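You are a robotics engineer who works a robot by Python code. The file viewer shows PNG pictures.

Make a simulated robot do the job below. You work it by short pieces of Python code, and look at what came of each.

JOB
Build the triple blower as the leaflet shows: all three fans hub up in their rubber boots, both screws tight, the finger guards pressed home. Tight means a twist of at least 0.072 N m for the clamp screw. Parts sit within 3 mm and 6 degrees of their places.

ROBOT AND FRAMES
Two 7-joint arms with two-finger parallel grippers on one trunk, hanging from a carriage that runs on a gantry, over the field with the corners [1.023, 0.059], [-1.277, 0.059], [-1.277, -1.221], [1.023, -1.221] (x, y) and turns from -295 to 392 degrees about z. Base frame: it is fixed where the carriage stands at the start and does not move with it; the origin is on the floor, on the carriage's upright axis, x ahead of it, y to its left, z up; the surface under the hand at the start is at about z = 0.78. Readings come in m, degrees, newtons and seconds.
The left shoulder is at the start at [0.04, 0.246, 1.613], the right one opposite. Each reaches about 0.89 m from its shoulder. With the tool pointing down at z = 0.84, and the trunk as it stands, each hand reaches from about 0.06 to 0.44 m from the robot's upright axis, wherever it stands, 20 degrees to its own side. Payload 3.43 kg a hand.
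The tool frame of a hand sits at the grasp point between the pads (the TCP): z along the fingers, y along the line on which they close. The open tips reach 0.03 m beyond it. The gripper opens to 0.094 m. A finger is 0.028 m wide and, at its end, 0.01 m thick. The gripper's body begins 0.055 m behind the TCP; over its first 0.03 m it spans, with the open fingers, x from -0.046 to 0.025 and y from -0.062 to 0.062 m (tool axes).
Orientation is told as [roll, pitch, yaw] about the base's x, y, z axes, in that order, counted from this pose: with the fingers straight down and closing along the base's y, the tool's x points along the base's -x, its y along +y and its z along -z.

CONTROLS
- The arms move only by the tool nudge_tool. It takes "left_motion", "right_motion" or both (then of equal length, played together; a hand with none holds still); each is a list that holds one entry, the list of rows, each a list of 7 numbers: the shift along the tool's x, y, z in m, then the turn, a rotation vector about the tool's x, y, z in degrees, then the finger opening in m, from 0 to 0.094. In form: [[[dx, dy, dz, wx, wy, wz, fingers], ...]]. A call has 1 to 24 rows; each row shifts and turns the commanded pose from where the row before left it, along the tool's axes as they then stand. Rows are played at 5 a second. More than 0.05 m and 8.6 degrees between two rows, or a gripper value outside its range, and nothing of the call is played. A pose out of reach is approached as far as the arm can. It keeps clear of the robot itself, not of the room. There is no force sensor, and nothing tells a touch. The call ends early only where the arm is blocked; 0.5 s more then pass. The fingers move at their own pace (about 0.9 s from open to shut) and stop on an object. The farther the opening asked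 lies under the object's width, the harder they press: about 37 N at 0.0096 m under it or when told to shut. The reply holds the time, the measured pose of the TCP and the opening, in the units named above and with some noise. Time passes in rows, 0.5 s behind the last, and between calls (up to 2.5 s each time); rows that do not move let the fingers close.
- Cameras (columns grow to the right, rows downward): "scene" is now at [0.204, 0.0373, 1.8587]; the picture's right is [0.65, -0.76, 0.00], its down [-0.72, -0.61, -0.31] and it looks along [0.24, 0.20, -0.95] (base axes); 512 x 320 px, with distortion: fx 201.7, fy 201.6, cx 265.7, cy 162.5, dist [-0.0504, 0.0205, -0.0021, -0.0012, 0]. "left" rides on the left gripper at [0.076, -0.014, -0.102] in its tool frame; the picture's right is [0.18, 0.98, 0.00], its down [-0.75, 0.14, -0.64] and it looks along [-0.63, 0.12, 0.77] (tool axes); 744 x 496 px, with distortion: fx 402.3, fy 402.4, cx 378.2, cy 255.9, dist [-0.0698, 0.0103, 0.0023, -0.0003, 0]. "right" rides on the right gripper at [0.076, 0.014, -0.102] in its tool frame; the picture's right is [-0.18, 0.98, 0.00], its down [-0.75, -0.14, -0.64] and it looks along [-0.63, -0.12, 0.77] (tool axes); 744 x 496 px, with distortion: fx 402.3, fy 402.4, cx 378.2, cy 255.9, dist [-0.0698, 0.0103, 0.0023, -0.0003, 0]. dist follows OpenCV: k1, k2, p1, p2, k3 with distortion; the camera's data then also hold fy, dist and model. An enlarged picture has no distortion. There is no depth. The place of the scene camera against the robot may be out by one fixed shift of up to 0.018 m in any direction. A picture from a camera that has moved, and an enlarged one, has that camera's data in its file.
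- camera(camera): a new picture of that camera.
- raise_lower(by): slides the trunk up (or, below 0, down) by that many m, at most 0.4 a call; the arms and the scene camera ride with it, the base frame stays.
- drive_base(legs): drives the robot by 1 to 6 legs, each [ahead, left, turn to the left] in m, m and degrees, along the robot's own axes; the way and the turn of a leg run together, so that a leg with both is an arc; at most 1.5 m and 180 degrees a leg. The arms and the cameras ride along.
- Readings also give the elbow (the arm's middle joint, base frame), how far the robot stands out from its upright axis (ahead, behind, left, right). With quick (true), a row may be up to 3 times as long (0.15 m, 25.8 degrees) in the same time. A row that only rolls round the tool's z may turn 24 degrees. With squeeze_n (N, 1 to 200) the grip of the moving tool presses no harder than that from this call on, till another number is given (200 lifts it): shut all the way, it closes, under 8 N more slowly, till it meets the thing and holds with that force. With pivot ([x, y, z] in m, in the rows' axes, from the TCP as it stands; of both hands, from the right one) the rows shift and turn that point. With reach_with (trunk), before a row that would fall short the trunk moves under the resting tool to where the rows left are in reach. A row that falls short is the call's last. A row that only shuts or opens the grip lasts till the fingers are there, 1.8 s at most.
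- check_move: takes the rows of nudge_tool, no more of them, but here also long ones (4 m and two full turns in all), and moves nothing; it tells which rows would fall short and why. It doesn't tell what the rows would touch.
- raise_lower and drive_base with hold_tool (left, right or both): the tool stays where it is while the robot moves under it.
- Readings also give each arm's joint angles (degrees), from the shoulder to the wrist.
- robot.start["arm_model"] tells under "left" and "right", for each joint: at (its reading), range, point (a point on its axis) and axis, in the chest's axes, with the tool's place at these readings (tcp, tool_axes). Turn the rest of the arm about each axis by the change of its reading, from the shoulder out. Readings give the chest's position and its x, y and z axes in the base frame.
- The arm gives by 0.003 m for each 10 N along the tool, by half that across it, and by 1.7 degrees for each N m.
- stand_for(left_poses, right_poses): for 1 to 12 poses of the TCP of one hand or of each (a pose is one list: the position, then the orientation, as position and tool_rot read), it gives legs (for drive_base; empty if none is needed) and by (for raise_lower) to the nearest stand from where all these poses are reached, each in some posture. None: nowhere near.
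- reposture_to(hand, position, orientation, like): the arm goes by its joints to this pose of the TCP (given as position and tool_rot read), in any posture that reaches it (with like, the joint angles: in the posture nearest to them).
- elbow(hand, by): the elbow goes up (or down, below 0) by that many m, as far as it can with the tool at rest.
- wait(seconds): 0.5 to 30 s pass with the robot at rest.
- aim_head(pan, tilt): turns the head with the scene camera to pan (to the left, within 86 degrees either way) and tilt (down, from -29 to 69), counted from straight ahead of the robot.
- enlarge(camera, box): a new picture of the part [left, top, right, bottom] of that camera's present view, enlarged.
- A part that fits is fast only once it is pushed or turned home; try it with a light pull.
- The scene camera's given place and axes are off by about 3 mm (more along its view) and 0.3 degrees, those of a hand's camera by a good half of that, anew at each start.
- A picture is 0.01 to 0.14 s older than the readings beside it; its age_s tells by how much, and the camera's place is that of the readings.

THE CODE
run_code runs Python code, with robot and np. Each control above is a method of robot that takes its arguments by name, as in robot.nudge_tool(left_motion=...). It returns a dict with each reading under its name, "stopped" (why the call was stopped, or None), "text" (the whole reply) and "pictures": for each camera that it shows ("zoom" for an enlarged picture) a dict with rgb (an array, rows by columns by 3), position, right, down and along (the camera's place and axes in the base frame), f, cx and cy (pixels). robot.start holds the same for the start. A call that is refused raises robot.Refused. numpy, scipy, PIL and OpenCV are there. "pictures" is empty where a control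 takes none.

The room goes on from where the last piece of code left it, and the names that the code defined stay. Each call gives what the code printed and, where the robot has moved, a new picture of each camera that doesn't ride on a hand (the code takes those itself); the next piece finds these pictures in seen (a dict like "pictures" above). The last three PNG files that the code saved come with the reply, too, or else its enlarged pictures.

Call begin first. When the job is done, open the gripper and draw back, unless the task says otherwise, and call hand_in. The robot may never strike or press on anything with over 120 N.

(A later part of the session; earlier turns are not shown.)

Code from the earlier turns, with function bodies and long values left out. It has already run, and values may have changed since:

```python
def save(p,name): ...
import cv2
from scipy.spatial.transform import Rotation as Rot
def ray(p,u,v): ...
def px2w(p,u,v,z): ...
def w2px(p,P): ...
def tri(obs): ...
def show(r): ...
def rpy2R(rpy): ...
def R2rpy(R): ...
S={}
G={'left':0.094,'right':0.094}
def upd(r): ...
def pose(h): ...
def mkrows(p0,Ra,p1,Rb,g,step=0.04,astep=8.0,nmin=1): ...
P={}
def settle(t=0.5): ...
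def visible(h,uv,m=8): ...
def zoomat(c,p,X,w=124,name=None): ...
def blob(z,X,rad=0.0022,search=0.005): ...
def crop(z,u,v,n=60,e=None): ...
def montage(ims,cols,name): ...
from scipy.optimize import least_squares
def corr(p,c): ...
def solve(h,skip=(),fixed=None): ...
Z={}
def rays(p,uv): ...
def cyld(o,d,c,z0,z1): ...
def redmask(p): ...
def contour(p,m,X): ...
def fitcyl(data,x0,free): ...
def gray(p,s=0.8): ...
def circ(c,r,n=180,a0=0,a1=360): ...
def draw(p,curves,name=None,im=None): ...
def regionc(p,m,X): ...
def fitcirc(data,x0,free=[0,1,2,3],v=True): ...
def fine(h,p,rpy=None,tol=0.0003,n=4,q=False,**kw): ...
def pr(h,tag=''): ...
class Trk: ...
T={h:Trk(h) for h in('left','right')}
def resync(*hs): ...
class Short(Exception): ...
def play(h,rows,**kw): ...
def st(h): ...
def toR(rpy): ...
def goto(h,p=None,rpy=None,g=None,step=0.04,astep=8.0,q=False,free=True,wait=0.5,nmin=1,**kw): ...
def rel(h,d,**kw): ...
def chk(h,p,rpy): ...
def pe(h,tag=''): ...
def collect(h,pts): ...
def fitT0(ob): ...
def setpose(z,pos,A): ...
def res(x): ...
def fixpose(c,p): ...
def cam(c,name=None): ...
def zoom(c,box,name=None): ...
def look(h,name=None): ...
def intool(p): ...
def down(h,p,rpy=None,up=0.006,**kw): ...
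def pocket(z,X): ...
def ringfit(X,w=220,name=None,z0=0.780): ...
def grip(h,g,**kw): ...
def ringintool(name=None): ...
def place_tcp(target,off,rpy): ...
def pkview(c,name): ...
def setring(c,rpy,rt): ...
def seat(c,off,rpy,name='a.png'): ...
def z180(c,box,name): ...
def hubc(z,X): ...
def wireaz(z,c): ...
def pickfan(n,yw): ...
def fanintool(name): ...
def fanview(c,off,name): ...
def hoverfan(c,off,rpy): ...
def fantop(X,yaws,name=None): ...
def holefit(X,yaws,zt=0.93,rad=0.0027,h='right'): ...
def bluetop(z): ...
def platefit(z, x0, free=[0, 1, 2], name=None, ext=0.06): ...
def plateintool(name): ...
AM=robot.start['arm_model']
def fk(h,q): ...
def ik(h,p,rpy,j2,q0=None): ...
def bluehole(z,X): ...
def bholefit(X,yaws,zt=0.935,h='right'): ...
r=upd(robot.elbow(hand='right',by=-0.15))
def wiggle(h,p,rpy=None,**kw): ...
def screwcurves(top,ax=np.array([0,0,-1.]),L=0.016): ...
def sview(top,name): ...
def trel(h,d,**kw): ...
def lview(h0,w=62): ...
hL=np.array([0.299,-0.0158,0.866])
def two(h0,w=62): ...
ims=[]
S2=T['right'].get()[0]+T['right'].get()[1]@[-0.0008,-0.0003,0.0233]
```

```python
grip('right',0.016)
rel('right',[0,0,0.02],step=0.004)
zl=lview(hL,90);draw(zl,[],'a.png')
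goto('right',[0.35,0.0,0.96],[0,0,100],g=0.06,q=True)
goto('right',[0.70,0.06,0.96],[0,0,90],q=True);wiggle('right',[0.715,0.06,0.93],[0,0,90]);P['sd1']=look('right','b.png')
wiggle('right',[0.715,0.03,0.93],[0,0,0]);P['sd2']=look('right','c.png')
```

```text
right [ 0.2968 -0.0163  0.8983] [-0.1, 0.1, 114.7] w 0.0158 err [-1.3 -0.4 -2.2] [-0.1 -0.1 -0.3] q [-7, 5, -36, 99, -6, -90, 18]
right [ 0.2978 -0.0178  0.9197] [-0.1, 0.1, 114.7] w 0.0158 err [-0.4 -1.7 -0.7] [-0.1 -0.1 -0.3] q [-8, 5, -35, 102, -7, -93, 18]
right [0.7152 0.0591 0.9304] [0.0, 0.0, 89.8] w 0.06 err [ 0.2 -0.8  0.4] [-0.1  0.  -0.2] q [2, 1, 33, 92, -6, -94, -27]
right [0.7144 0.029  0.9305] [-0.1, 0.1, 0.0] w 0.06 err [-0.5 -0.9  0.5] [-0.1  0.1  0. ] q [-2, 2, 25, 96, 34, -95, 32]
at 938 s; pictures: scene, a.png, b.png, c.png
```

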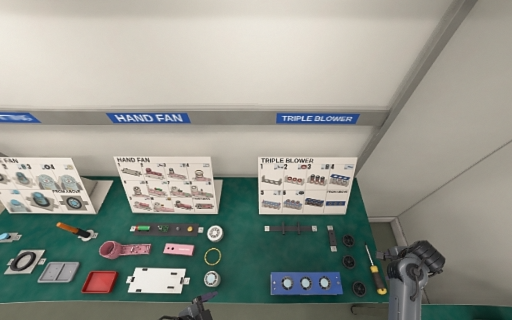

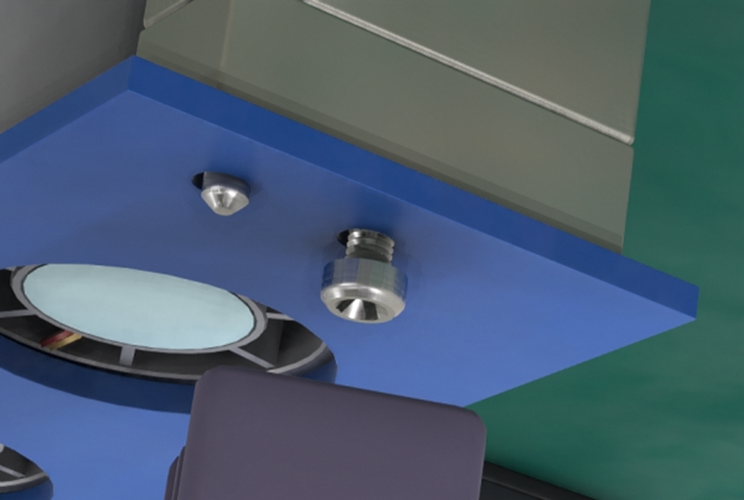

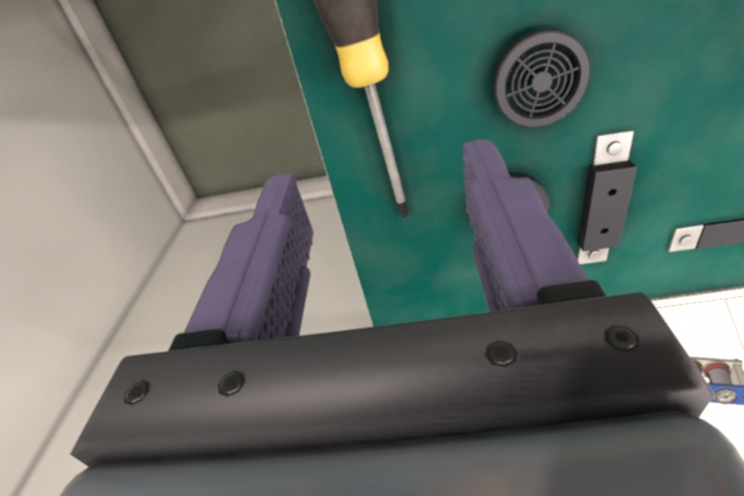

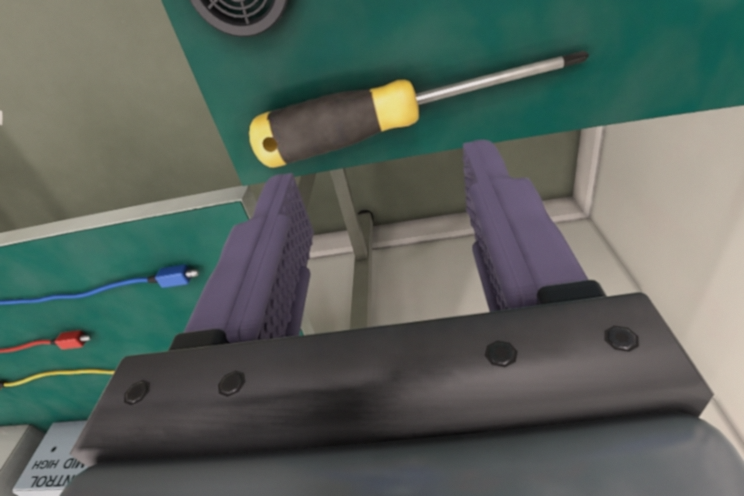

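```python
Z['sdh']=zoom('right',[235,50,445,190],'a.png')
a,b=P['sd1'],P['sd2']
print('tip',tri([(a,404.5,217),(b,588,56)]))
print('tipbase',tri([(a,400.5,201),(b,564,62.5)]))
print('shaft start',tri([(a,370,86),(b,417,99)]))
wiggle('right',[0.725,-0.02,0.93],[0,0,90]);P['sd3']=look('right','b.png');Z['sdh2']=zoomat('right',P['sd3'],[0.725,0,0.795],330,'c.png')
```

```text
tip (array([0.7142, 0.1518, 0.7872]), [0.0003, 0.0003])
tipbase (array([0.7152, 0.1375, 0.788 ]), [0.0007, 0.0007])
shaft start (array([0.719 , 0.0511, 0.7975]), [0.0004, 0.0004])
right [ 0.7252 -0.021   0.9295] [0.1, -0.1, 89.9] w 0.06 err [ 0.2 -0.9 -0.5] [ 0.1  0.1 -0.1] q [-6, -6, 42, 103, -6, -95, -36]
at 945 s; pictures: scene, a.png, b.png, c.png
```

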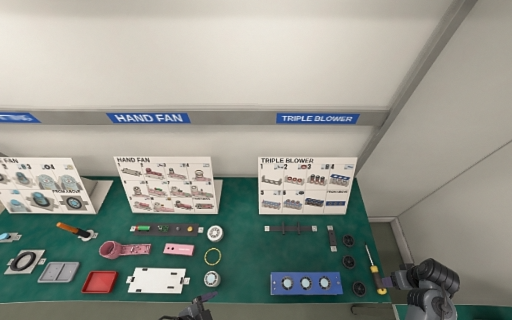

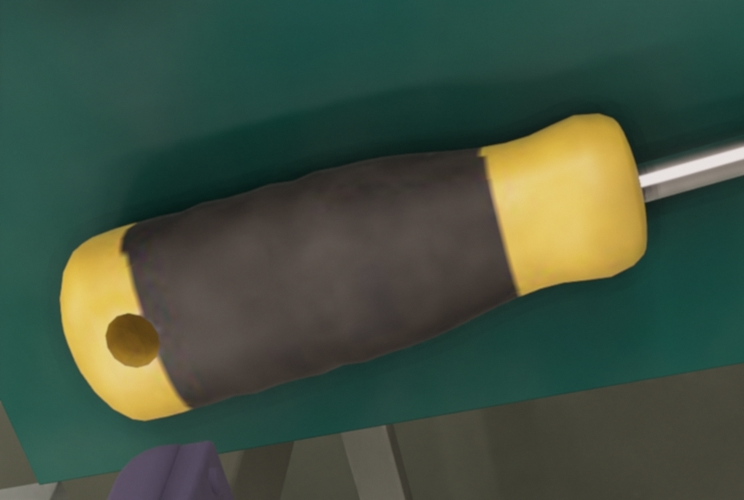

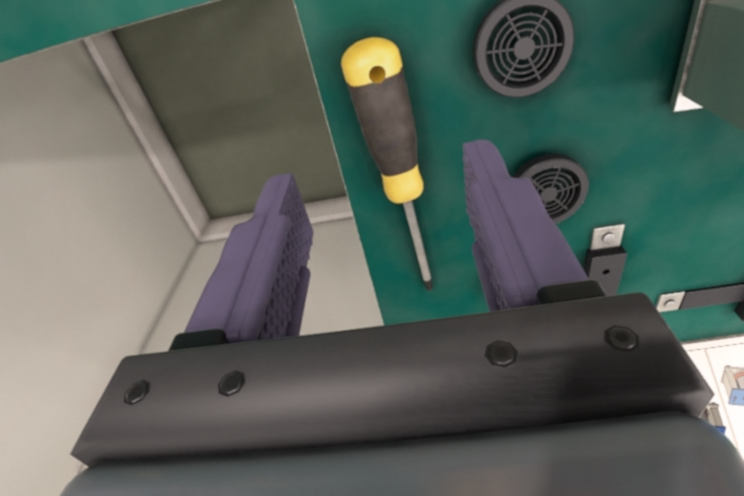

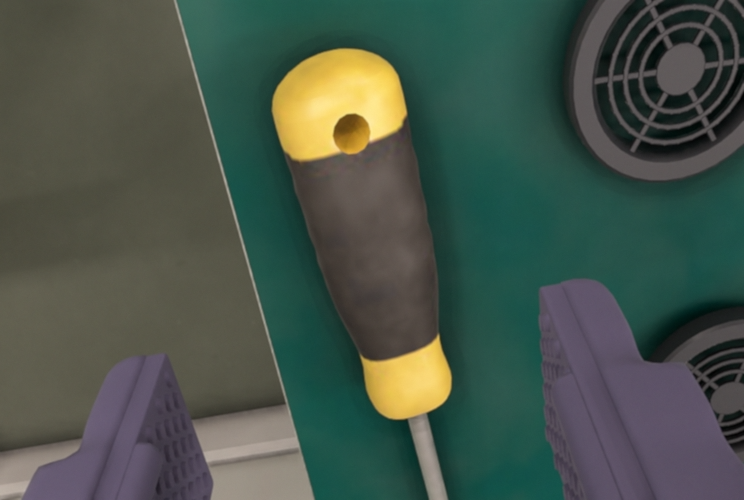

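```python
def sdmask(z):
    a=cv2.GaussianBlur(np.asarray(z['rgb']).astype(float),(0,0),1.0); return ((a[...,0]-a[...,1]>-12)&~((a[...,1]>a[...,0])&(a[...,1]>a[...,2]+6)&(a[...,0]>60))).astype('uint8')
def raydist(o,d,A,u):
    n=np.cross(d,u);nn=np.linalg.norm(n,axis=1);dist=((o-A)@n.T)/nn
    w=o-A;b=d@u;s=((w@u)-b*(d@w))/(1-b*b);return dist,s
zs=[Z['sdh'],Z['sdh2']];cs=[]
for z in zs:
    m=cv2.morphologyEx(sdmask(z),cv2.MORPH_OPEN,np.ones((9,9)));cs.append(regionc(z,m,[0.722,0.0,0.796]))
RS=[rays(z,c) for z,c in zip(zs,cs)]
ks=np.linspace(-0.045,0.045,19)
def sdres(x,ret=False):
    A=np.array([x[0],0,x[1]]);u=np.array([x[2],1,x[3]]);u/=np.linalg.norm(u);r=[]
    for (o,d),k in zip(RS,sel):
        dist,s=raydist(o,d[k],A,u);r.append((np.abs(dist)-np.interp(s,ks,x[4:]))*1000)
    return np.concatenate(r)
x=np.r_[0.7215,0.796,-0.05,0,np.ones(19)*0.015]
for it in range(2):
    A=np.array([x[0],0,x[1]]);u=np.array([x[2],1,x[3]]);u/=np.linalg.norm(u)
    sel=[(np.abs(raydist(o,d,A,u)[1])<0.045)&(np.abs(raydist(o,d,A,u)[0])>0.009)&(np.abs(raydist(o,d,A,u)[0])<0.021) for o,d in RS]
    x=least_squares(sdres,x,x_scale=0.001,loss='cauchy',f_scale=0.3).x
print(x[:4],(x[4:]*1000).round(1),np.median(np.abs(sdres(x))))
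A=np.array([x[0],0,x[1]]);u=np.array([x[2],1,x[3]]);u/=np.linalg.norm(u)
for z,uv in ((Z['sdh'],(62,322)),(Z['sdh'],(643,188)),(P['sd2'],(588,56)),(P['sd1'],(404.5,217)),(P['sd3'],(429.5,290))):
    print(raydist(*rays(z,[uv]),A,u))
SDA,SDU=A,u
```

```text
[ 0.7233  0.7967 -0.0654 -0.0586] [15.8 16.2 16.1 15.8 16.1 16.  15.9 16.  15.8 15.9 15.6 15.2 14.4 13.4 12.6 12.3 12.5 13.2 13. ] 0.10713483471565169
(array([-0.004]), array([-0.053]))
(array([0.001]), array([0.0512]))
(array([0.0008]), array([0.1523]))
(array([0.0005]), array([0.1516]))
(array([0.0005]), array([0.1499]))
at 945 s; pictures: none, as the robot has not moved
```

```python
chk('right',[0.50,0.03,1.02],[0,-40,100]);goto('right',[0.62,0.03,0.97],[0,-15,95],q=True);goto('right',[0.50,0.03,1.02],[0,-40,100])
chk('left',[0.12,0.04,0.97],[0,-10,70]);goto('left',[0.12,0.04,0.97],[0,-10,70])
r=upd(robot.drive_base(legs=[[0.0,-0.46,0]]));print(r['stopped']); resync(); print(S['chest position'],S['robot x, y, heading']);st('right');st('left');print(S['left_elbow'],S['right_elbow'])
```

```text
right hand would fall short: row 2, 3 (row 2: the arm would meet the robot's body; short by 0.072 m and 12.0 degrees; another posture of the arm reaches the last pose; with reach_with the robot looks for a place from which the rows are in reach)
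!! None ["right hand out of reach, approached as far as the arm can: row 1 (row 1: the arm would meet the robot's body; short by 0.032 m and 6.0 degrees)"]
right [0.6206 0.0291 0.9701] [0.1, -15.1, 95.1] w 0.06 err [0. 0. 0.] [0. 0. 0.] q [-6, -12, 19, 112, 62, -87, -88]
Traceback (most recent call last):
  File "code101", line 2, in <module>
    chk('right',[0.50,0.03,1.02],[0,-40,100]);goto('right',[0.62,0.03,0.97],[0,-15,95],q=True);goto('right',[0.50,0.03,1.02],[0,-40,100])
                                                                                               ~~~~^^^^^^^^^^^^^^^^^^^^^^^^^^^^^^^^^^^^^^
  File "code24", line 44, in goto
    r=play(h,mkrows(p0,Ra,p1,Rb,G[h],step,astep,nmin),**kw)
  File "code24", line 33, in play
    print('!!',r['stopped'],extra); resync(h); st(h); raise Short(str(extra))
                                                      ^^^^^^^^^^^^^^^^^^^^^^^
Short: ["right hand out of reach, approached as far as the arm can: row 1 (row 1: the arm would meet the robot's body; short by 0.032 m and 6.0 degrees)"]
at 949 s; pictures: scene
```

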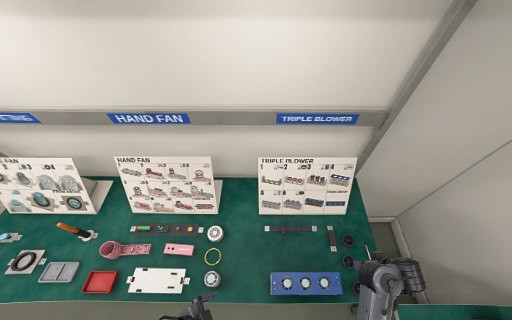

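```python
def ik5(h,p,rpy,q0,j2=None):
    Rb=toR(rpy);rg=np.array(AM[h]['range'])
    def res(q):
        pp,R,_=fk(h,q);return np.r_[(pp-p)*1000,np.degrees(Rot.from_matrix(R@Rb.T).as_rotvec())*3,q[4]*0.02,(q[1]-(12 if j2 is None else j2))*0.03]
    s=least_squares(res,np.array(q0,float),bounds=(rg[:,0],rg[:,1]));return s.x.round(0),round(float(np.abs(s.fun[:6]).max()),2)
def repose(h,p,rpy,q0,j2=None):
    q,e=ik5(h,p,rpy,q0,j2);print('target q',q,e)
    r=upd(robot.reposture_to(hand=h,position=[float(x) for x in p],orientation=[float(x) for x in (R2rpy(rpy) if np.shape(rpy)==(3,3) else rpy)],like=[float(x) for x in q]))
    if r['stopped']: print('STOPPED',r['stopped'])
    resync(h);st(h)
r=upd(robot.raise_lower(by=0.05));resync()
repose('right',[0.48,0.04,1.04],[0,-30,100],[-10,10,-20,110,0,-70,0])
print(ik5('left',[0.12,0.04,1.0],[0,0,70],[-10,10,-20,110,0,-90,0]))
repose('left',[0.12,0.04,1.0],[0,0,70],[-10,10,-20,110,0,-90,0])
```

```text
target q [-26.   8.  -1. 124. -21. -65.  18.] 0.01
right [0.48   0.0396 1.0397] [-0.1, -30.1, 100.0] w 0.06 err [0. 0. 0.] [0. 0. 0.] q [-27, 8, -1, 124, -20, -65, 18]
(array([ -8.,   3., -19., 106.,   3., -98.,  -4.]), 0.0)
target q [ -8.   3. -19. 106.   3. -98.  -4.] 0.0
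left [0.1196 0.0405 1.0003] [0.1, 0.3, 70.2] w 0.0941 err [0. 0. 0.] [0. 0. 0.] q [-8, 3, -18, 106, -1, -98, 0]
at 958 s; pictures: scene
```

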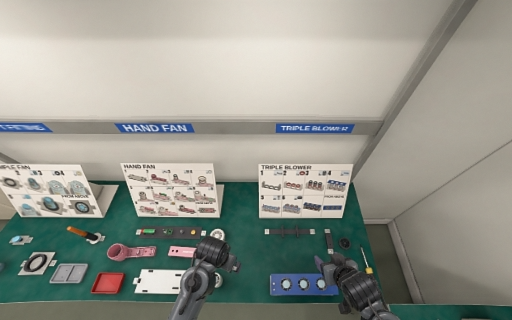

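```python
r=upd(robot.drive_base(legs=[[0.0,-0.47,0]]));print(r['stopped']); resync(); print(S['chest position'],S['robot x, y, heading']);st('right');st('left');print(S['left_elbow'],S['right_elbow'])
GP=SDA+SDU*0.039;print(GP)
goto('left',[0.66,0.08,0.95],[0,0,80],g=0.06,q=True)
wiggle('left',[GP[0],GP[1],0.87],[0,0,93.7])
p=look('left');P['sl1']=p
def sdcurves(A,u):
    n=np.cross(u,[0,0,1]);n/=np.linalg.norm(n);kk=np.r_[-0.052,ks,0.05];rr=np.r_[0.011,SDR,0.009]
    return [A+kk[:,None]*u+sg*rr[:,None]*n for sg in(-1,1)]+[A+np.linspace(0.051,0.1518,10)[:,None]*u]
SDR=x[4:].copy() if len(x)==23 else None
draw(p,sdcurves(SDA,SDU),'a.png');
```

```text
None
[0.7281, -0.3241, 1.513] [0.73, -0.3217, 90.4]
right [0.9472 0.0418 1.0386] [-0.1, -30.1, 100.4] w 0.06 err [0. 0. 0.] [0. 0. 0.] q [-27, 8, -1, 123, -20, -65, 18]
left [0.587  0.0414 0.9992] [0.1, 0.2, 70.5] w 0.0941 err [0. 0. 0.] [0. 0. 0.] q [-8, 3, -18, 106, -1, -98, 0]
[0.4783, -0.3011, 1.1712] [1.0235, -0.4014, 1.1989]
[0.7208 0.0389 0.7944]
left [0.7199 0.039  0.8701] [0.1, 0.2, 93.9] w 0.0601 err [-0.7  0.1  0.1] [-0.2  0.  -0. ] q [2, -6, -35, 71, 14, -76, 26]
at 968 s; pictures: scene, a.png
```

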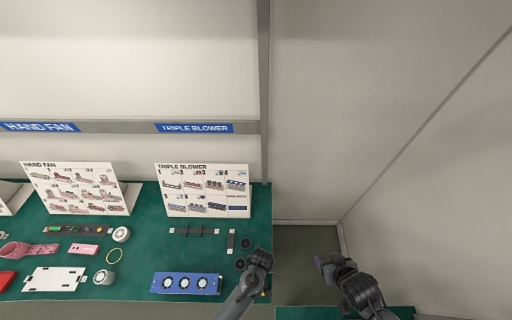

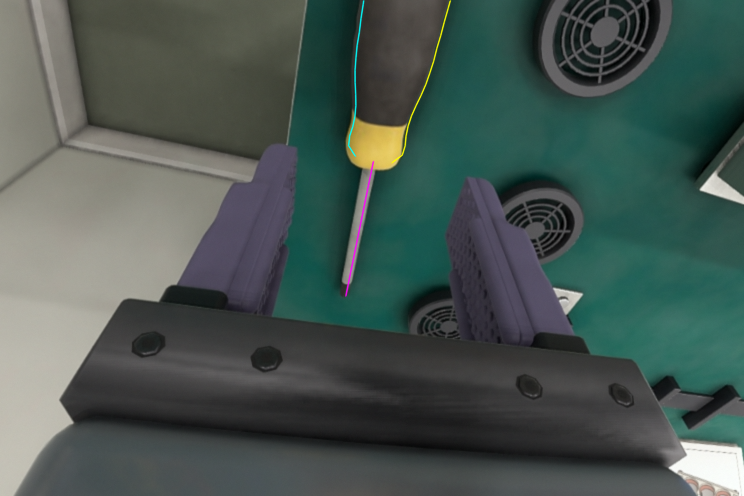

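```python
goto('left',[GP[0]+0.0005,GP[1],0.83],g=0.046,step=0.01,q=True);goto('left',[GP[0]+0.0005,GP[1],0.814],step=0.003)
p=look('left');draw(p,sdcurves(SDA,SDU),'a.png')
grip('left',0.0,squeeze_n=6);grip('left',0.0,squeeze_n=35)
LP,LR=T['left'].get();PICK=(LP.copy(),LR.copy())
A_l=LR.T@(SDA-LP);U_l=LR.T@SDU;print(A_l,U_l)
rel('left',[0,0,0.02],step=0.004,q=True);rel('left',[0,0,0.08],step=0.02)
p=look('left');draw(p,sdcurves(p['tcp']+p['R']@A_l,p['R']@U_l),'b.png');
```

```text
left [0.7203 0.0398 0.815 ] [0.1, 0.2, 93.9] w 0.0459 err [-0.8  0.8  0.9] [-0.2 -0.  -0. ] q [6, -9, -32, 55, 11, -65, 26]
left [0.7203 0.0398 0.815 ] [0.1, 0.1, 93.9] w 0.0268 err [-0.8  0.8  0.9] [-0.1 -0.  -0. ] q [6, -9, -32, 55, 11, -65, 26]
left [0.7203 0.0398 0.815 ] [0.1, 0.1, 93.9] w 0.0264 err [-0.8  0.8  0.9] [-0.1 -0.  -0. ] q [6, -9, -32, 55, 11, -65, 26]
[0.0391 0.0004 0.0175] [-0.9983 -0.0034  0.0579]
left [0.72   0.0382 0.9136] [0.1, 0.1, 93.9] w 0.0264 err [-0.7 -0.7 -0.4] [-0.1 -0.1 -0. ] q [1, -3, -38, 80, 16, -83, 25]
at 981 s; pictures: scene, a.png, b.png
```

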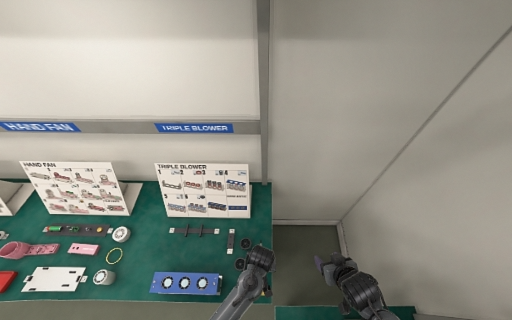

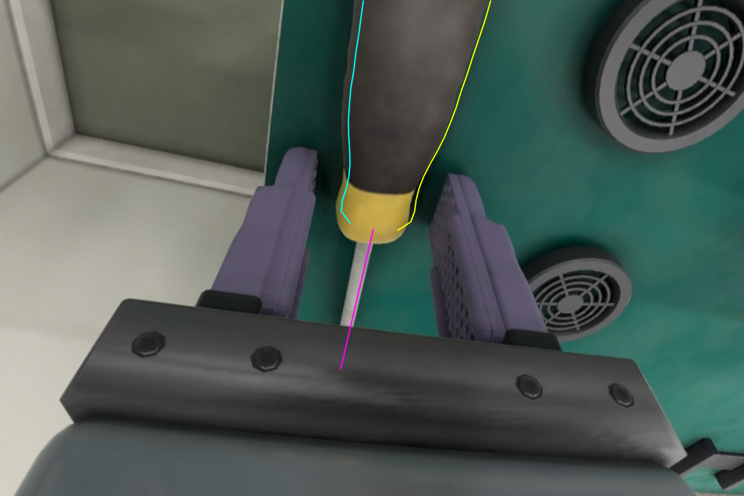

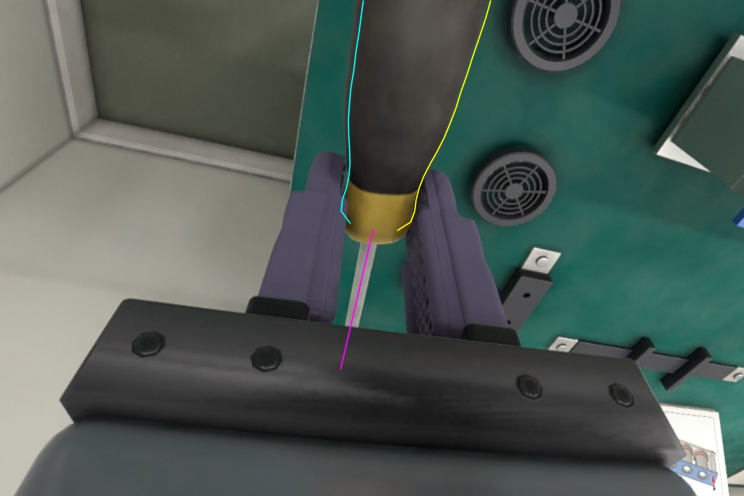

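```python
r=upd(robot.raise_lower(by=0.07));resync()
chk('left',[0.66,0.10,1.04],[0,0,122]);goto('left',[0.68,0.08,1.02],[0,0,110],q=True);goto('left',[0.66,0.10,1.04],[0,0,122]);rel('left',[0,0,-0.003]);rel('left',[0,0,0.003])
def sdworld():
    LP,LR=T['left'].get();return LP+LR@A_l,LR@U_l
def rpose(A,u,s):
    y=T['left'].get()[1][:,1];y=y-u*(y@u);y/=np.linalg.norm(y);R=np.stack([np.cross(y,u),y,u],1);return A+u*s,R
A,u=sdworld();pp,RR=rpose(A,u,-0.13);print(pp,R2rpy(RR))
print(ik5('right',pp,RR,[-20,10,-20,90,0,0,0]),ik5('right',rpose(A,u,-0.02)[0],RR,[-20,10,-20,90,0,0,0]))
chk('right',pp,RR)
```

```text
every row is in reach
left [0.6602 0.0997 1.0415] [0.0, -0.4, 122.2] w 0.0266 err [ 0.1 -0.1  0.9] [0.2 0.1 0.1] q [6, -2, -31, 86, 25, -92, 37]
left [0.6601 0.0989 1.0378] [0.0, -0.4, 122.2] w 0.0266 err [ 0.  -0.6  0.1] [0.1 0.1 0.1] q [6, -2, -30, 86, 25, -92, 37]
left [0.6605 0.0996 1.0408] [0.0, -0.4, 122.2] w 0.0266 err [0.3 0.1 0.1] [0.1 0.1 0.1] q [6, -2, -31, 86, 25, -92, 37]
[ 0.7492 -0.0439  1.0299] [  0.0114 -86.968  121.9149]
(array([-29.,  10., -32.,  84.,   1.,  33.,  -6.]), 0.0) (array([-14.,   4., -37.,  72.,   7.,  28.,  -2.]), 0.0)
every row is in reach
at 988 s; pictures: scene
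```

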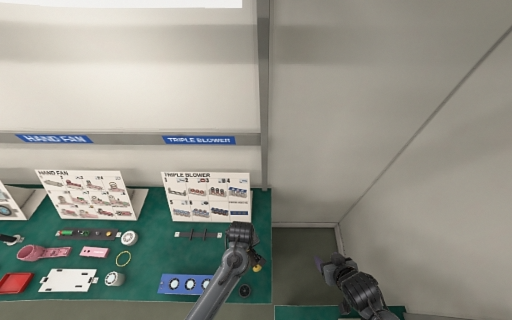

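```python
w,_=rpose(A,u,-0.17);w=w+[0.04,0.02,0.02]
chk('right',w,RR);goto('right',w,RR,g=0.07);goto('right',pp,RR,step=0.02)
goto('right',rpose(A,u,-0.105)[0],RR,step=0.008)
p=look('right');draw(p,sdcurves(*sdworld()),'a.png');p=look('left');draw(p,sdcurves(*sdworld()),'b.png');
```

```text
every row is in reach
right [ 0.8095 -0.0583  1.0549] [-1.3, -86.9, 122.9] w 0.07 err [-0.2 -0.3  0.9] [ 0.2 -0.3 -0.2] q [-37, 12, -20, 93, -10, 32, -8]
right [ 0.7483 -0.0431  1.0291] [-6.1, -87.0, 128.0] w 0.07 err [-0.6  0.4 -0.4] [ 0.1 -0.2  0.1] q [-31, 6, -24, 84, -8, 33, -13]
right [ 0.7355 -0.0228  1.0279] [-6.0, -87.0, 128.0] w 0.07 err [-0.4 -0.1 -0.5] [ 0.2 -0.2  0.1] q [-28, 5, -25, 82, -8, 32, -13]
at 994 s; pictures: scene, a.png, b.png
```

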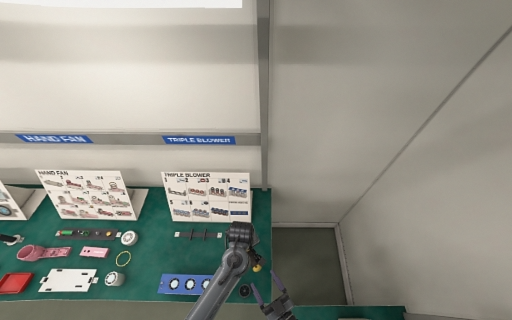

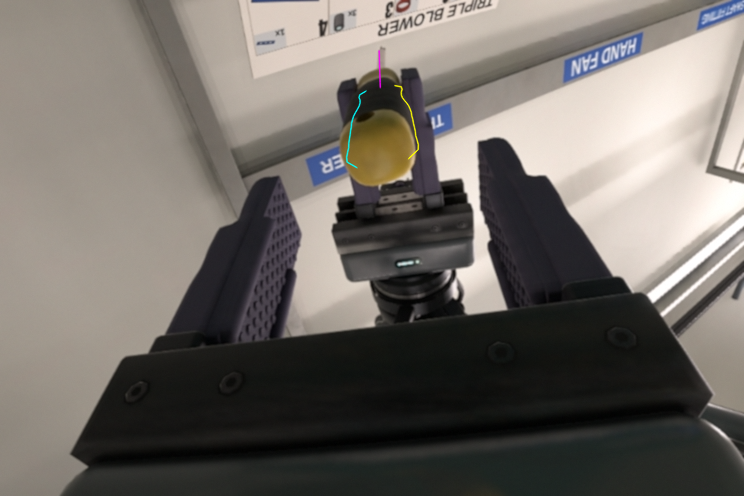

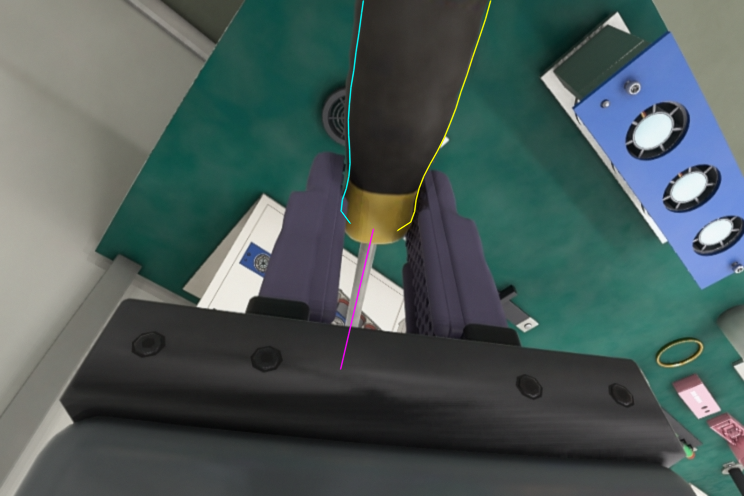

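```python
Z['ho0']=zoom('right',[280,35,490,195],'c.png')
goto('right',rpose(A,u,-0.03)[0],RR,step=0.008)
Z['ho1']=zoom('right',[200,40,560,290]);draw(Z['ho1'],sdcurves(*sdworld()),'a.png')
Z['ho1t']=zoom('right',[320,40,444,123]);draw(Z['ho1t'],sdcurves(*sdworld()),'b.png');
```

```text
right [0.6979 0.0402 1.0244] [-6.1, -87.0, 128.1] w 0.07 err [ 1.2 -0.5 -0.1] [ 0.2 -0.2  0.1] q [-18, -1, -26, 73, -7, 29, -13]
at 997 s; pictures: scene, c.png, a.png, b.png
```

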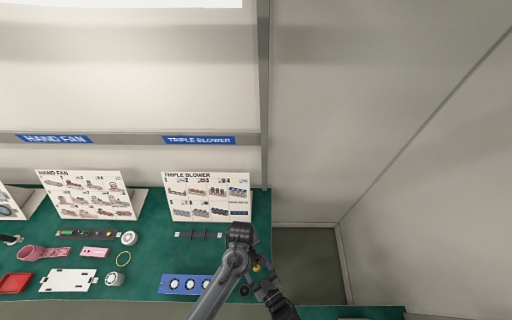

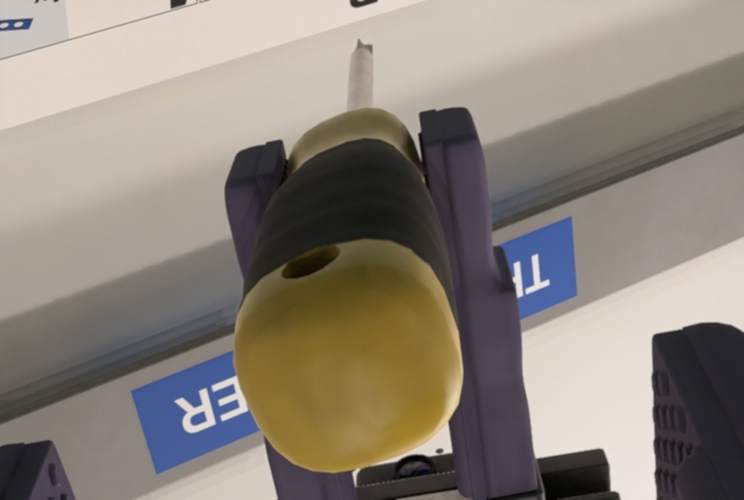

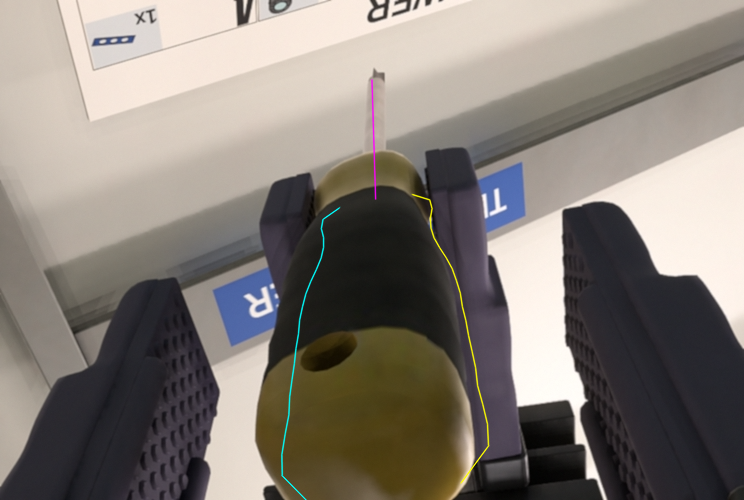

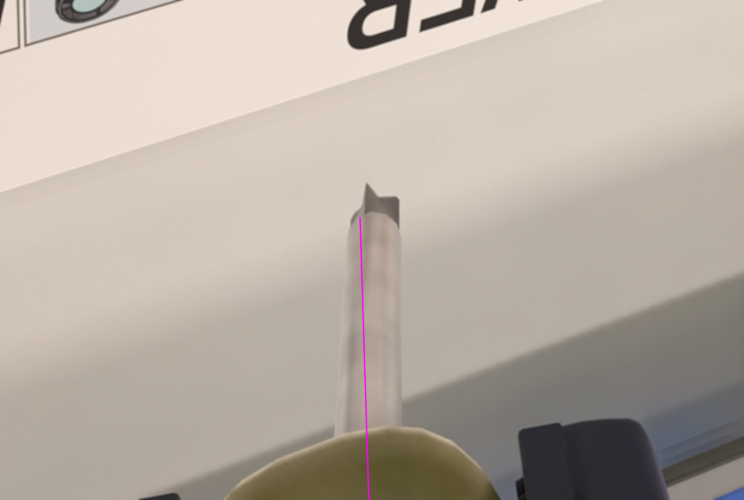

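```python
def handlecurves(A,u,e1,ss=(-0.048,-0.040,0.0,0.042),rr=(0.0140,0.0160,0.0157,0.0132)):
    e1=e1-u*(e1@u);e1/=np.linalg.norm(e1);e2=np.cross(u,e1);t=np.linspace(0,2*np.pi,80);out=[]
    for s_,r_ in zip(ss,rr):
        n=2.6 if s_<0.02 else 2.0
        k=(np.abs(np.cos(t))**n+np.abs(np.sin(t))**n)**(-1/n)
        out.append(A+u*s_+r_*(k*np.cos(t))[:,None]*e1+r_*(k*np.sin(t))[:,None]*e2)
    out.append(A+u*0.140+0.003*np.cos(t)[:,None]*e1+0.003*np.sin(t)[:,None]*e2)
    out.append((A-u*0.040+e1*0.016)[None])
    return out
A,u=sdworld()
def adj(dx0,dy0,dx1,dy1,ds=0):
    a=A+u*(-0.045)+RR@[dx0,dy0,ds];b=A+u*0.15+RR@[dx1,dy1,ds];uu=(b-a)/np.linalg.norm(b-a);return a+uu*0.045,uu
A2,u2=adj(0.0,-0.0028,0.0016,0.0016)
e1=RR@[np.cos(np.radians(-9)),np.sin(np.radians(-9)),0]
draw(Z['ho0'],handlecurves(A2,u2,e1),'a.png');draw(Z['ho1'],handlecurves(A2,u2,e1),'b.png');draw(Z['ho1t'],handlecurves(A2,u2,e1),'c.png');
```

```text
at 997 s; pictures: a.png, b.png, c.png
```

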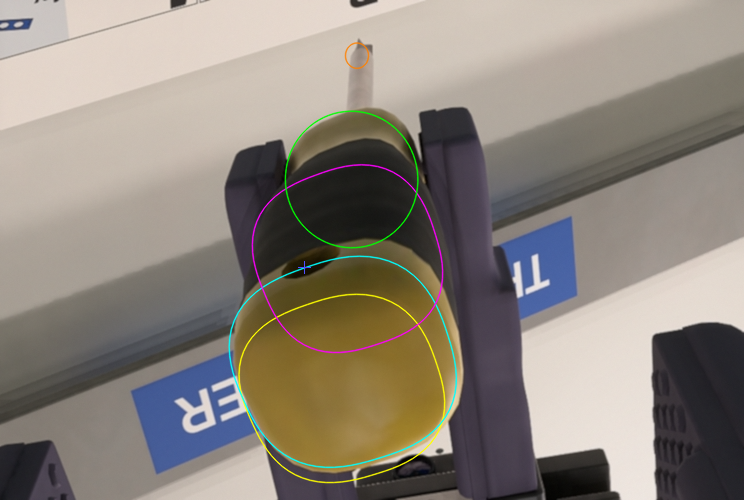

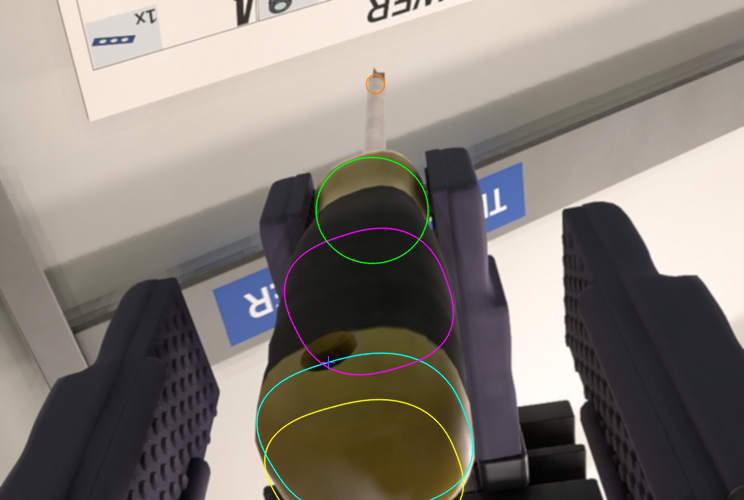

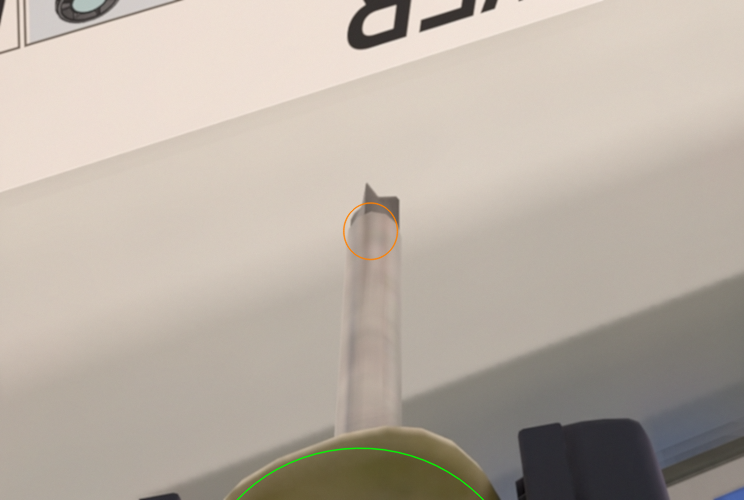

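```python
A2,u2=adj(0.0011,-0.0026,0.0011,0.0020)
e1=e1-u2*(e1@u2);e1/=np.linalg.norm(e1);R2=np.stack([e1,np.cross(u2,e1),u2],1)
goto('right',A2+u2*(-0.022),R2,step=0.003,astep=3)
z=zoom('right',[200,40,560,290]);draw(z,handlecurves(A2,u2,e1),'a.png')
grip('right',0.0,squeeze_n=6);grip('right',0.0,squeeze_n=35)
HO=dict(L=[a.copy() for a in T['left'].get()],R=[a.copy() for a in T['right'].get()])
grip('left',0.06)
rel('left',[0,0,0.07],step=0.015)
def sdtool(name=None,box=[200,40,560,290]):
    z=intool(zoom('right',box));draw(z,handlecurves(np.array([0,0,0.022]),np.array([0,0,1.]),np.array([1.,0,0])),name);return z
sdtool('b.png');sdtool('c.png',[320,40,444,123]);
```

```text
right [0.694  0.0485 1.0201] [-70.6, -80.9, -165.7] w 0.07 err [ 0.1 -0.1 -2.3] [-0.1  0.4  0.2] q [-16, 1, -28, 72, -6, 29, -19]
right [0.6939 0.0473 1.022 ] [-69.6, -80.5, -166.7] w 0.0321 err [-0.  -1.3 -0.4] [-0.1 -0.1  0.2] q [-16, 1, -28, 72, -6, 28, -19]
right [0.6941 0.0473 1.022 ] [-69.4, -80.5, -166.9] w 0.0318 err [ 0.2 -1.3 -0.4] [-0.2 -0.1  0.1] q [-16, 1, -28, 72, -6, 28, -19]
left [0.6607 0.0995 1.0408] [0.0, -0.4, 122.3] w 0.0606 err [ 0.5 -0.   0.1] [0.1 0.1 0.2] q [6, -2, -31, 86, 25, -92, 37]
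left [0.6588 0.1004 1.11  ] [-0.1, -0.4, 122.3] w 0.0606 err [-1.   0.7 -0.6] [0.2 0.  0.1] q [9, 2, -35, 96, 26, -104, 40]
at 1009 s; pictures: scene, a.png, b.png, c.png
```

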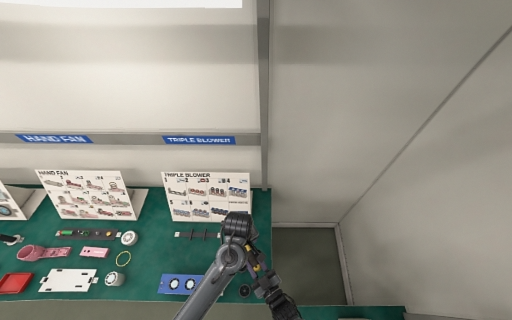

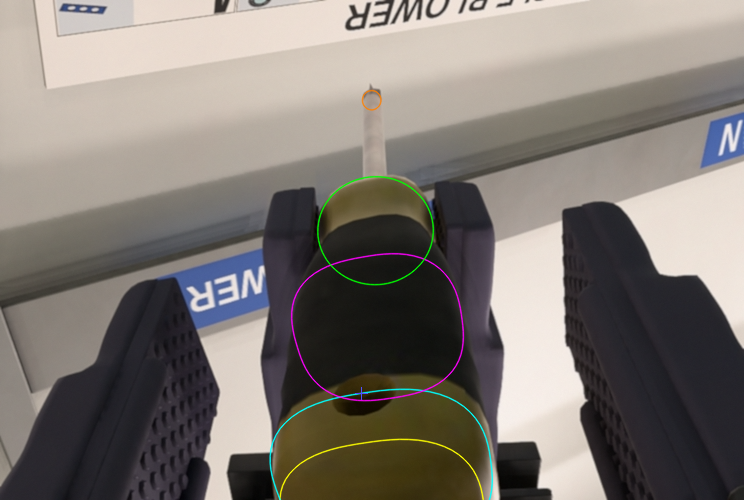

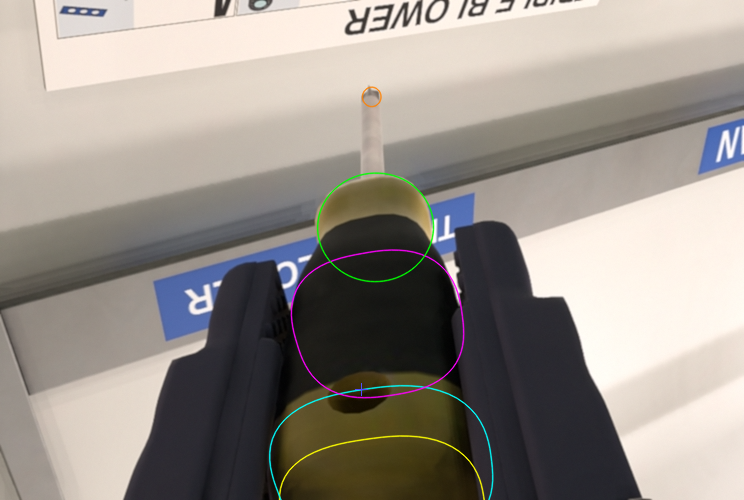

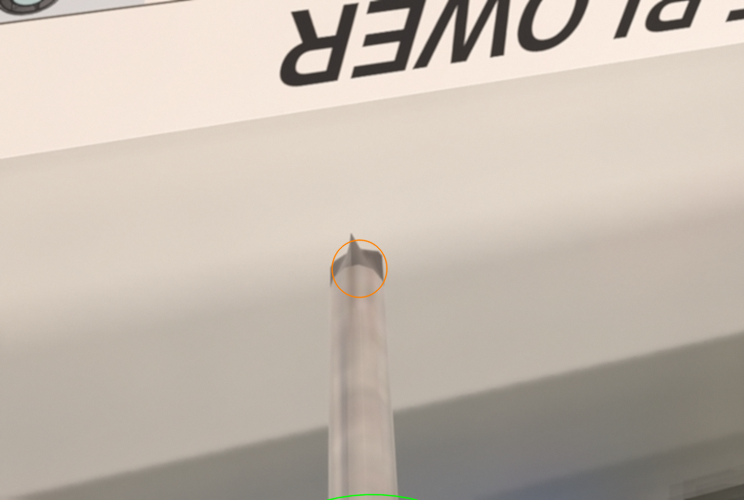

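```python
chk('left',[0.50,0.06,1.11],[0,-20,70]);goto('left',[0.52,0.08,1.11],[0,-15,85])
chk('right',[0.88,0.05,1.09],[0,0,110]);goto('right',[0.78,0.04,1.07],[0,-50,115],q=True);goto('right',[0.88,0.05,1.09],[0,0,110])
r=upd(robot.raise_lower(by=0.04));resync();print(S['chest position'],S['trunk travel left (down, up)']);st('right');st('left')
sdtool('b.png',[320,40,444,123]);
```

```text
every row is in reach
left [0.5188 0.0801 1.1089] [0.2, -14.8, 84.9] w 0.0606 err [-1.   0.  -0.8] [-0.2  0.3 -0. ] q [-12, 2, -9, 114, 8, -88, -5]
every row is in reach
right [0.8807 0.0492 1.0897] [-0.1, -0.2, 110.2] w 0.0315 err [ 0.6 -0.7 -0.3] [ 0.2 -0.   0.2] q [-7, 5, -20, 109, 12, -101, -12]
[0.7294, -0.324, 1.6202] [-0.775, 0.006]
right [0.8796 0.0482 1.1285] [-0.1, -0.2, 110.2] w 0.0315 err [0. 0. 0.] [0. 0. 0.] q [-6, 5, -21, 109, 14, -101, -12]
left [0.5179 0.0805 1.1483] [0.2, -14.8, 84.9] w 0.0606 err [0. 0. 0.] [0. 0. 0.] q [-12, 2, -8, 115, 5, -88, -2]
at 1018 s; pictures: scene, b.png
```

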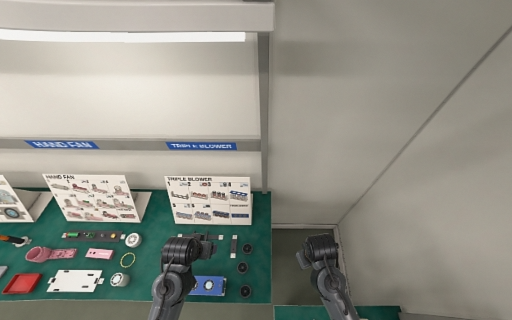

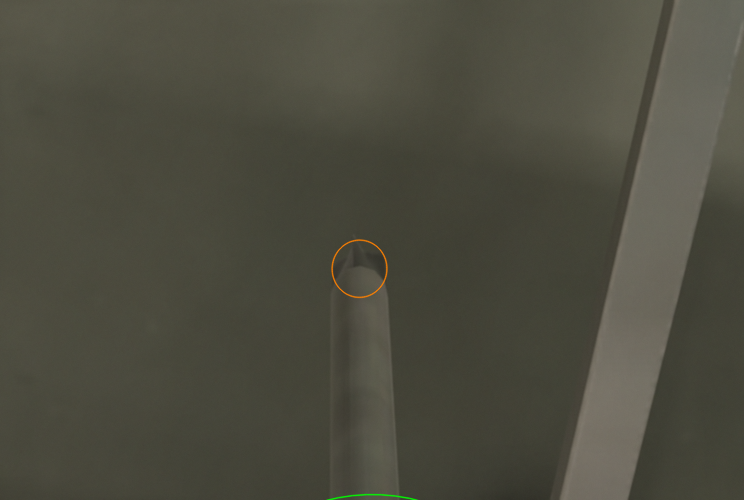

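```python
r=upd(robot.drive_base(legs=[[-0.07,0.45,0]]));print(r['stopped']); resync(); print(S['chest position'],S['robot x, y, heading']);st('right');st('left')
TIP=np.array([-0.0015,-0.0003,0.1738])
for q_ in ([0.50,0.02,1.10],[0.60,0.0,1.10],[0.535,-0.016,1.09]): goto('right',q_,[0,0,100],q=True)
st('right')
chk('left',[0.17,-0.07,1.02],[0,-30,45]);goto('left',[0.17,-0.07,1.02],[0,-30,45])
chk('left',[0.27,-0.13,0.95],[0,-40,26]);goto('left',[0.27,-0.13,0.95],[0,-40,26])
SR=np.array([0.5344,-0.0166,0.873])
goto('right',place_tcp(SR+[0,0,0.02],TIP,[0,0,100]),[0,0,100],step=0.005)
p=look('left','c.png');zoomat('left',p,SR+[0,0,0.012],100,'b.png');p=look('right');zoomat('right',p,SR,124,'a.png');
```

```text
None
[0.2829, -0.3963, 1.6211] [0.2811, -0.3996, 90.3]
right [ 0.4335 -0.0251  1.1276] [-0.1, -0.2, 110.0] w 0.0315 err [0. 0. 0.] [0. 0. 0.] q [-6, 5, -21, 109, 14, -101, -12]
left [0.0735 0.0094 1.1483] [0.2, -14.9, 84.7] w 0.0606 err [0. 0. 0.] [0. 0. 0.] q [-12, 2, -8, 115, 5, -88, -2]
right [ 0.5358 -0.0145  1.091 ] [0.2, -0.1, 100.1] w 0.0315 err [0.6 1.1 0.8] [0.  0.2 0.1] q [-9, 1, -2, 104, 13, -95, -21]
every row is in reach
left [ 0.1695 -0.0691  1.0189] [-0.2, -30.3, 45.1] w 0.0606 err [-0.3  0.2 -0.4] [-0.1 -0.3 -0. ] q [-25, -8, 2, 100, -28, -52, -26]
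every row is in reach
left [ 0.2714 -0.129   0.9544] [-0.4, -39.8, 26.0] w 0.0606 err [0.3 0.8 2.1] [-0.2  0.4 -0.3] q [-23, -7, -5, 81, -33, -34, -38]
right [ 0.5346 -0.0163  1.0672] [0.2, -0.1, 100.1] w 0.0315 err [0.2 1.4 0.3] [0.  0.2 0.1] q [-9, 0, -2, 100, 13, -91, -21]
at 1032 s; pictures: scene, c.png, b.png, a.png
```

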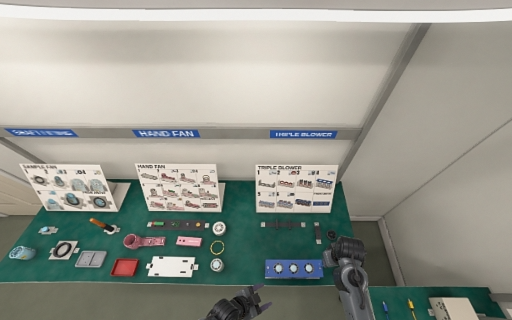

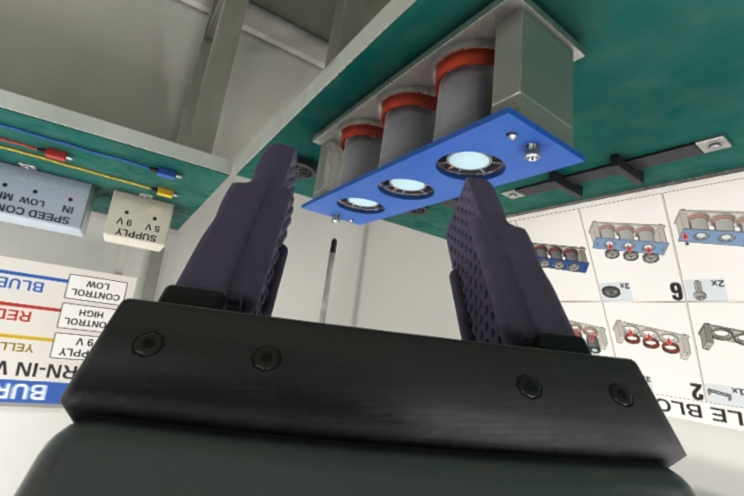

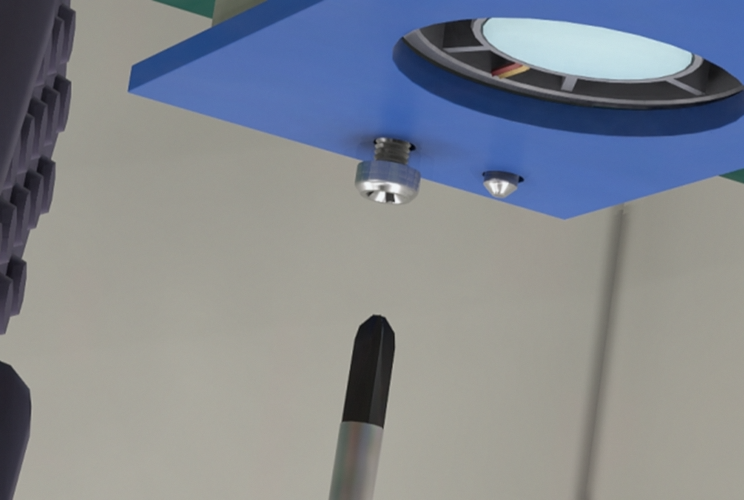

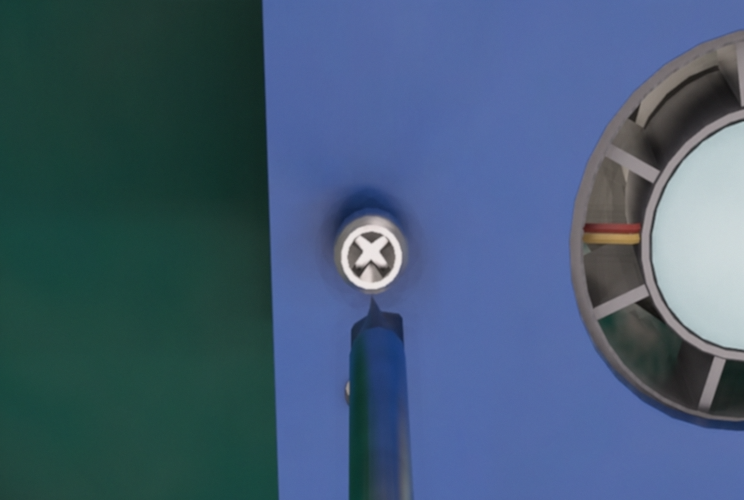

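```python
def roll(deg,dz=0.0,per=15,pivot=None,wait=0.5,free=False,**kw):
    n=int(np.ceil(abs(deg)/per));row=[0,0,float(dz/n),0,0,float(deg/n),G['right']]
    if pivot is not None: kw['pivot']=[float(x) for x in pivot]
    r=play('right',[row]*n,**kw);S['allow']=[l for l in r['text'].split('\n') if 'allow' in l]
    if wait: settle(wait)
    if free: T['right'].obs()
def yaw(h='right'): R=T[h].get()[1];return np.degrees(np.arctan2(-R[1,0],-R[0,0]))
def plane_pt(z,uv,X):
    o,d=ray(z,*uv);n=np.array(X)-o;n[2]=0;n/=np.linalg.norm(n);Y=o+d*((X-o)@n)/(d@n);l=np.array([-n[1],n[0],0]);return (Y-X)@l,Y[2]-X[2],l
def tipobs(X,name=None,w=100):
    p=look('left');z=zoomat('left',p,X+[0,0,0.012],w,name);g=gray(z,1.0)
    m=cv2.morphologyEx((g<0.42*np.percentile(g,70)).astype('uint8'),cv2.MORPH_OPEN,np.ones((3,3)))
    t=T['right'].get();u,v=w2px(z,t[0]+t[1]@(TIP-[0,0,0.008]))[0]
    n,lab,stt,cen=cv2.connectedComponentsWithStats(m);i=min([k for k in range(1,n) if stt[k,4]>800],key=lambda k:np.hypot(*(cen[k]-[u,v])))
    vv,uu=np.nonzero(lab==i);v0=vv.min();ut=uu[vv<v0+3].mean();k=(vv>v0+35)&(vv<v0+45)
    return z,(ut,v0),(uu[k].mean(),vv[k].mean())
D=[]
for dd in (0,-60,-60,60,60,60,60,60):
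    if dd: roll(dd,free=True)
    z,t,b=tipobs(SR);lat,hh,l=plane_pt(z,t,SR);pc,Rc=T['right'].get()
    D.append((lat,hh,l,pc,Rc));print(round(yaw()),round(lat*1000,2),round(plane_pt(z,b,SR)[0]*1000,2),round(hh*1000,2),[round(x) for x in S['right_joint angles']],S.get('allow'))
Am=np.array([[l@Rc[:,0],l@Rc[:,1],1] for lat,hh,l,pc,Rc in D]);bm=np.array([lat-l@(pc+Rc[:,2]*0.1738-SR) for lat,hh,l,pc,Rc in D])
sol=np.linalg.lstsq(Am,bm,rcond=None)[0];print(sol*1000,(Am@sol-bm)*1000)
```

```text
100 1.58 1.81 21.36 [-9, 0, -2, 100, 13, -91, -21] None
160 2.48 2.54 20.64 [-9, -2, 6, 100, -15, -91, -60] ["right joints allow a turn about the tool's z of: [310.0, -160.0]"]
-140 -1.06 -0.9 20.61 [-6, -3, 12, 98, -44, -92, -98] ["right joints allow a turn about the tool's z of: [360.0, -100.0]"]
160 2.03 2.17 20.56 [-9, -2, 6, 100, -17, -91, -59] ["right joints allow a turn about the tool's z of: [310.0, -160.0]"]
100 0.75 1.02 20.47 [-9, 0, -1, 100, 10, -91, -19] ["right joints allow a turn about the tool's z of: [250.0, -230.0]"]
40 -0.79 -0.61 20.72 [-7, 1, -7, 98, 37, -91, 20] ["right joints allow a turn about the tool's z of: [190.0, -280.0]"]
-20 -2.79 -2.57 20.6 [-2, 2, -13, 93, 70, -93, 54] ["right joints allow a turn about the tool's z of: [130.0, -350.0]"]
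-80 -2.3 -1.99 20.09 [-2, 2, -13, 93, 69, -92, 114] ["right joints allow a turn about the tool's z of: [70.0, -360.0]"]
[-2.4262 -0.9952  0.4119] [ 0.0486 -0.5286  0.647  -0.3585  0.5974 -0.1654 -0.0743 -0.1662]
at 1044 s; pictures: scene, 1760_zoom.png, 1764_zoom.png, 1768_zoom.png
```

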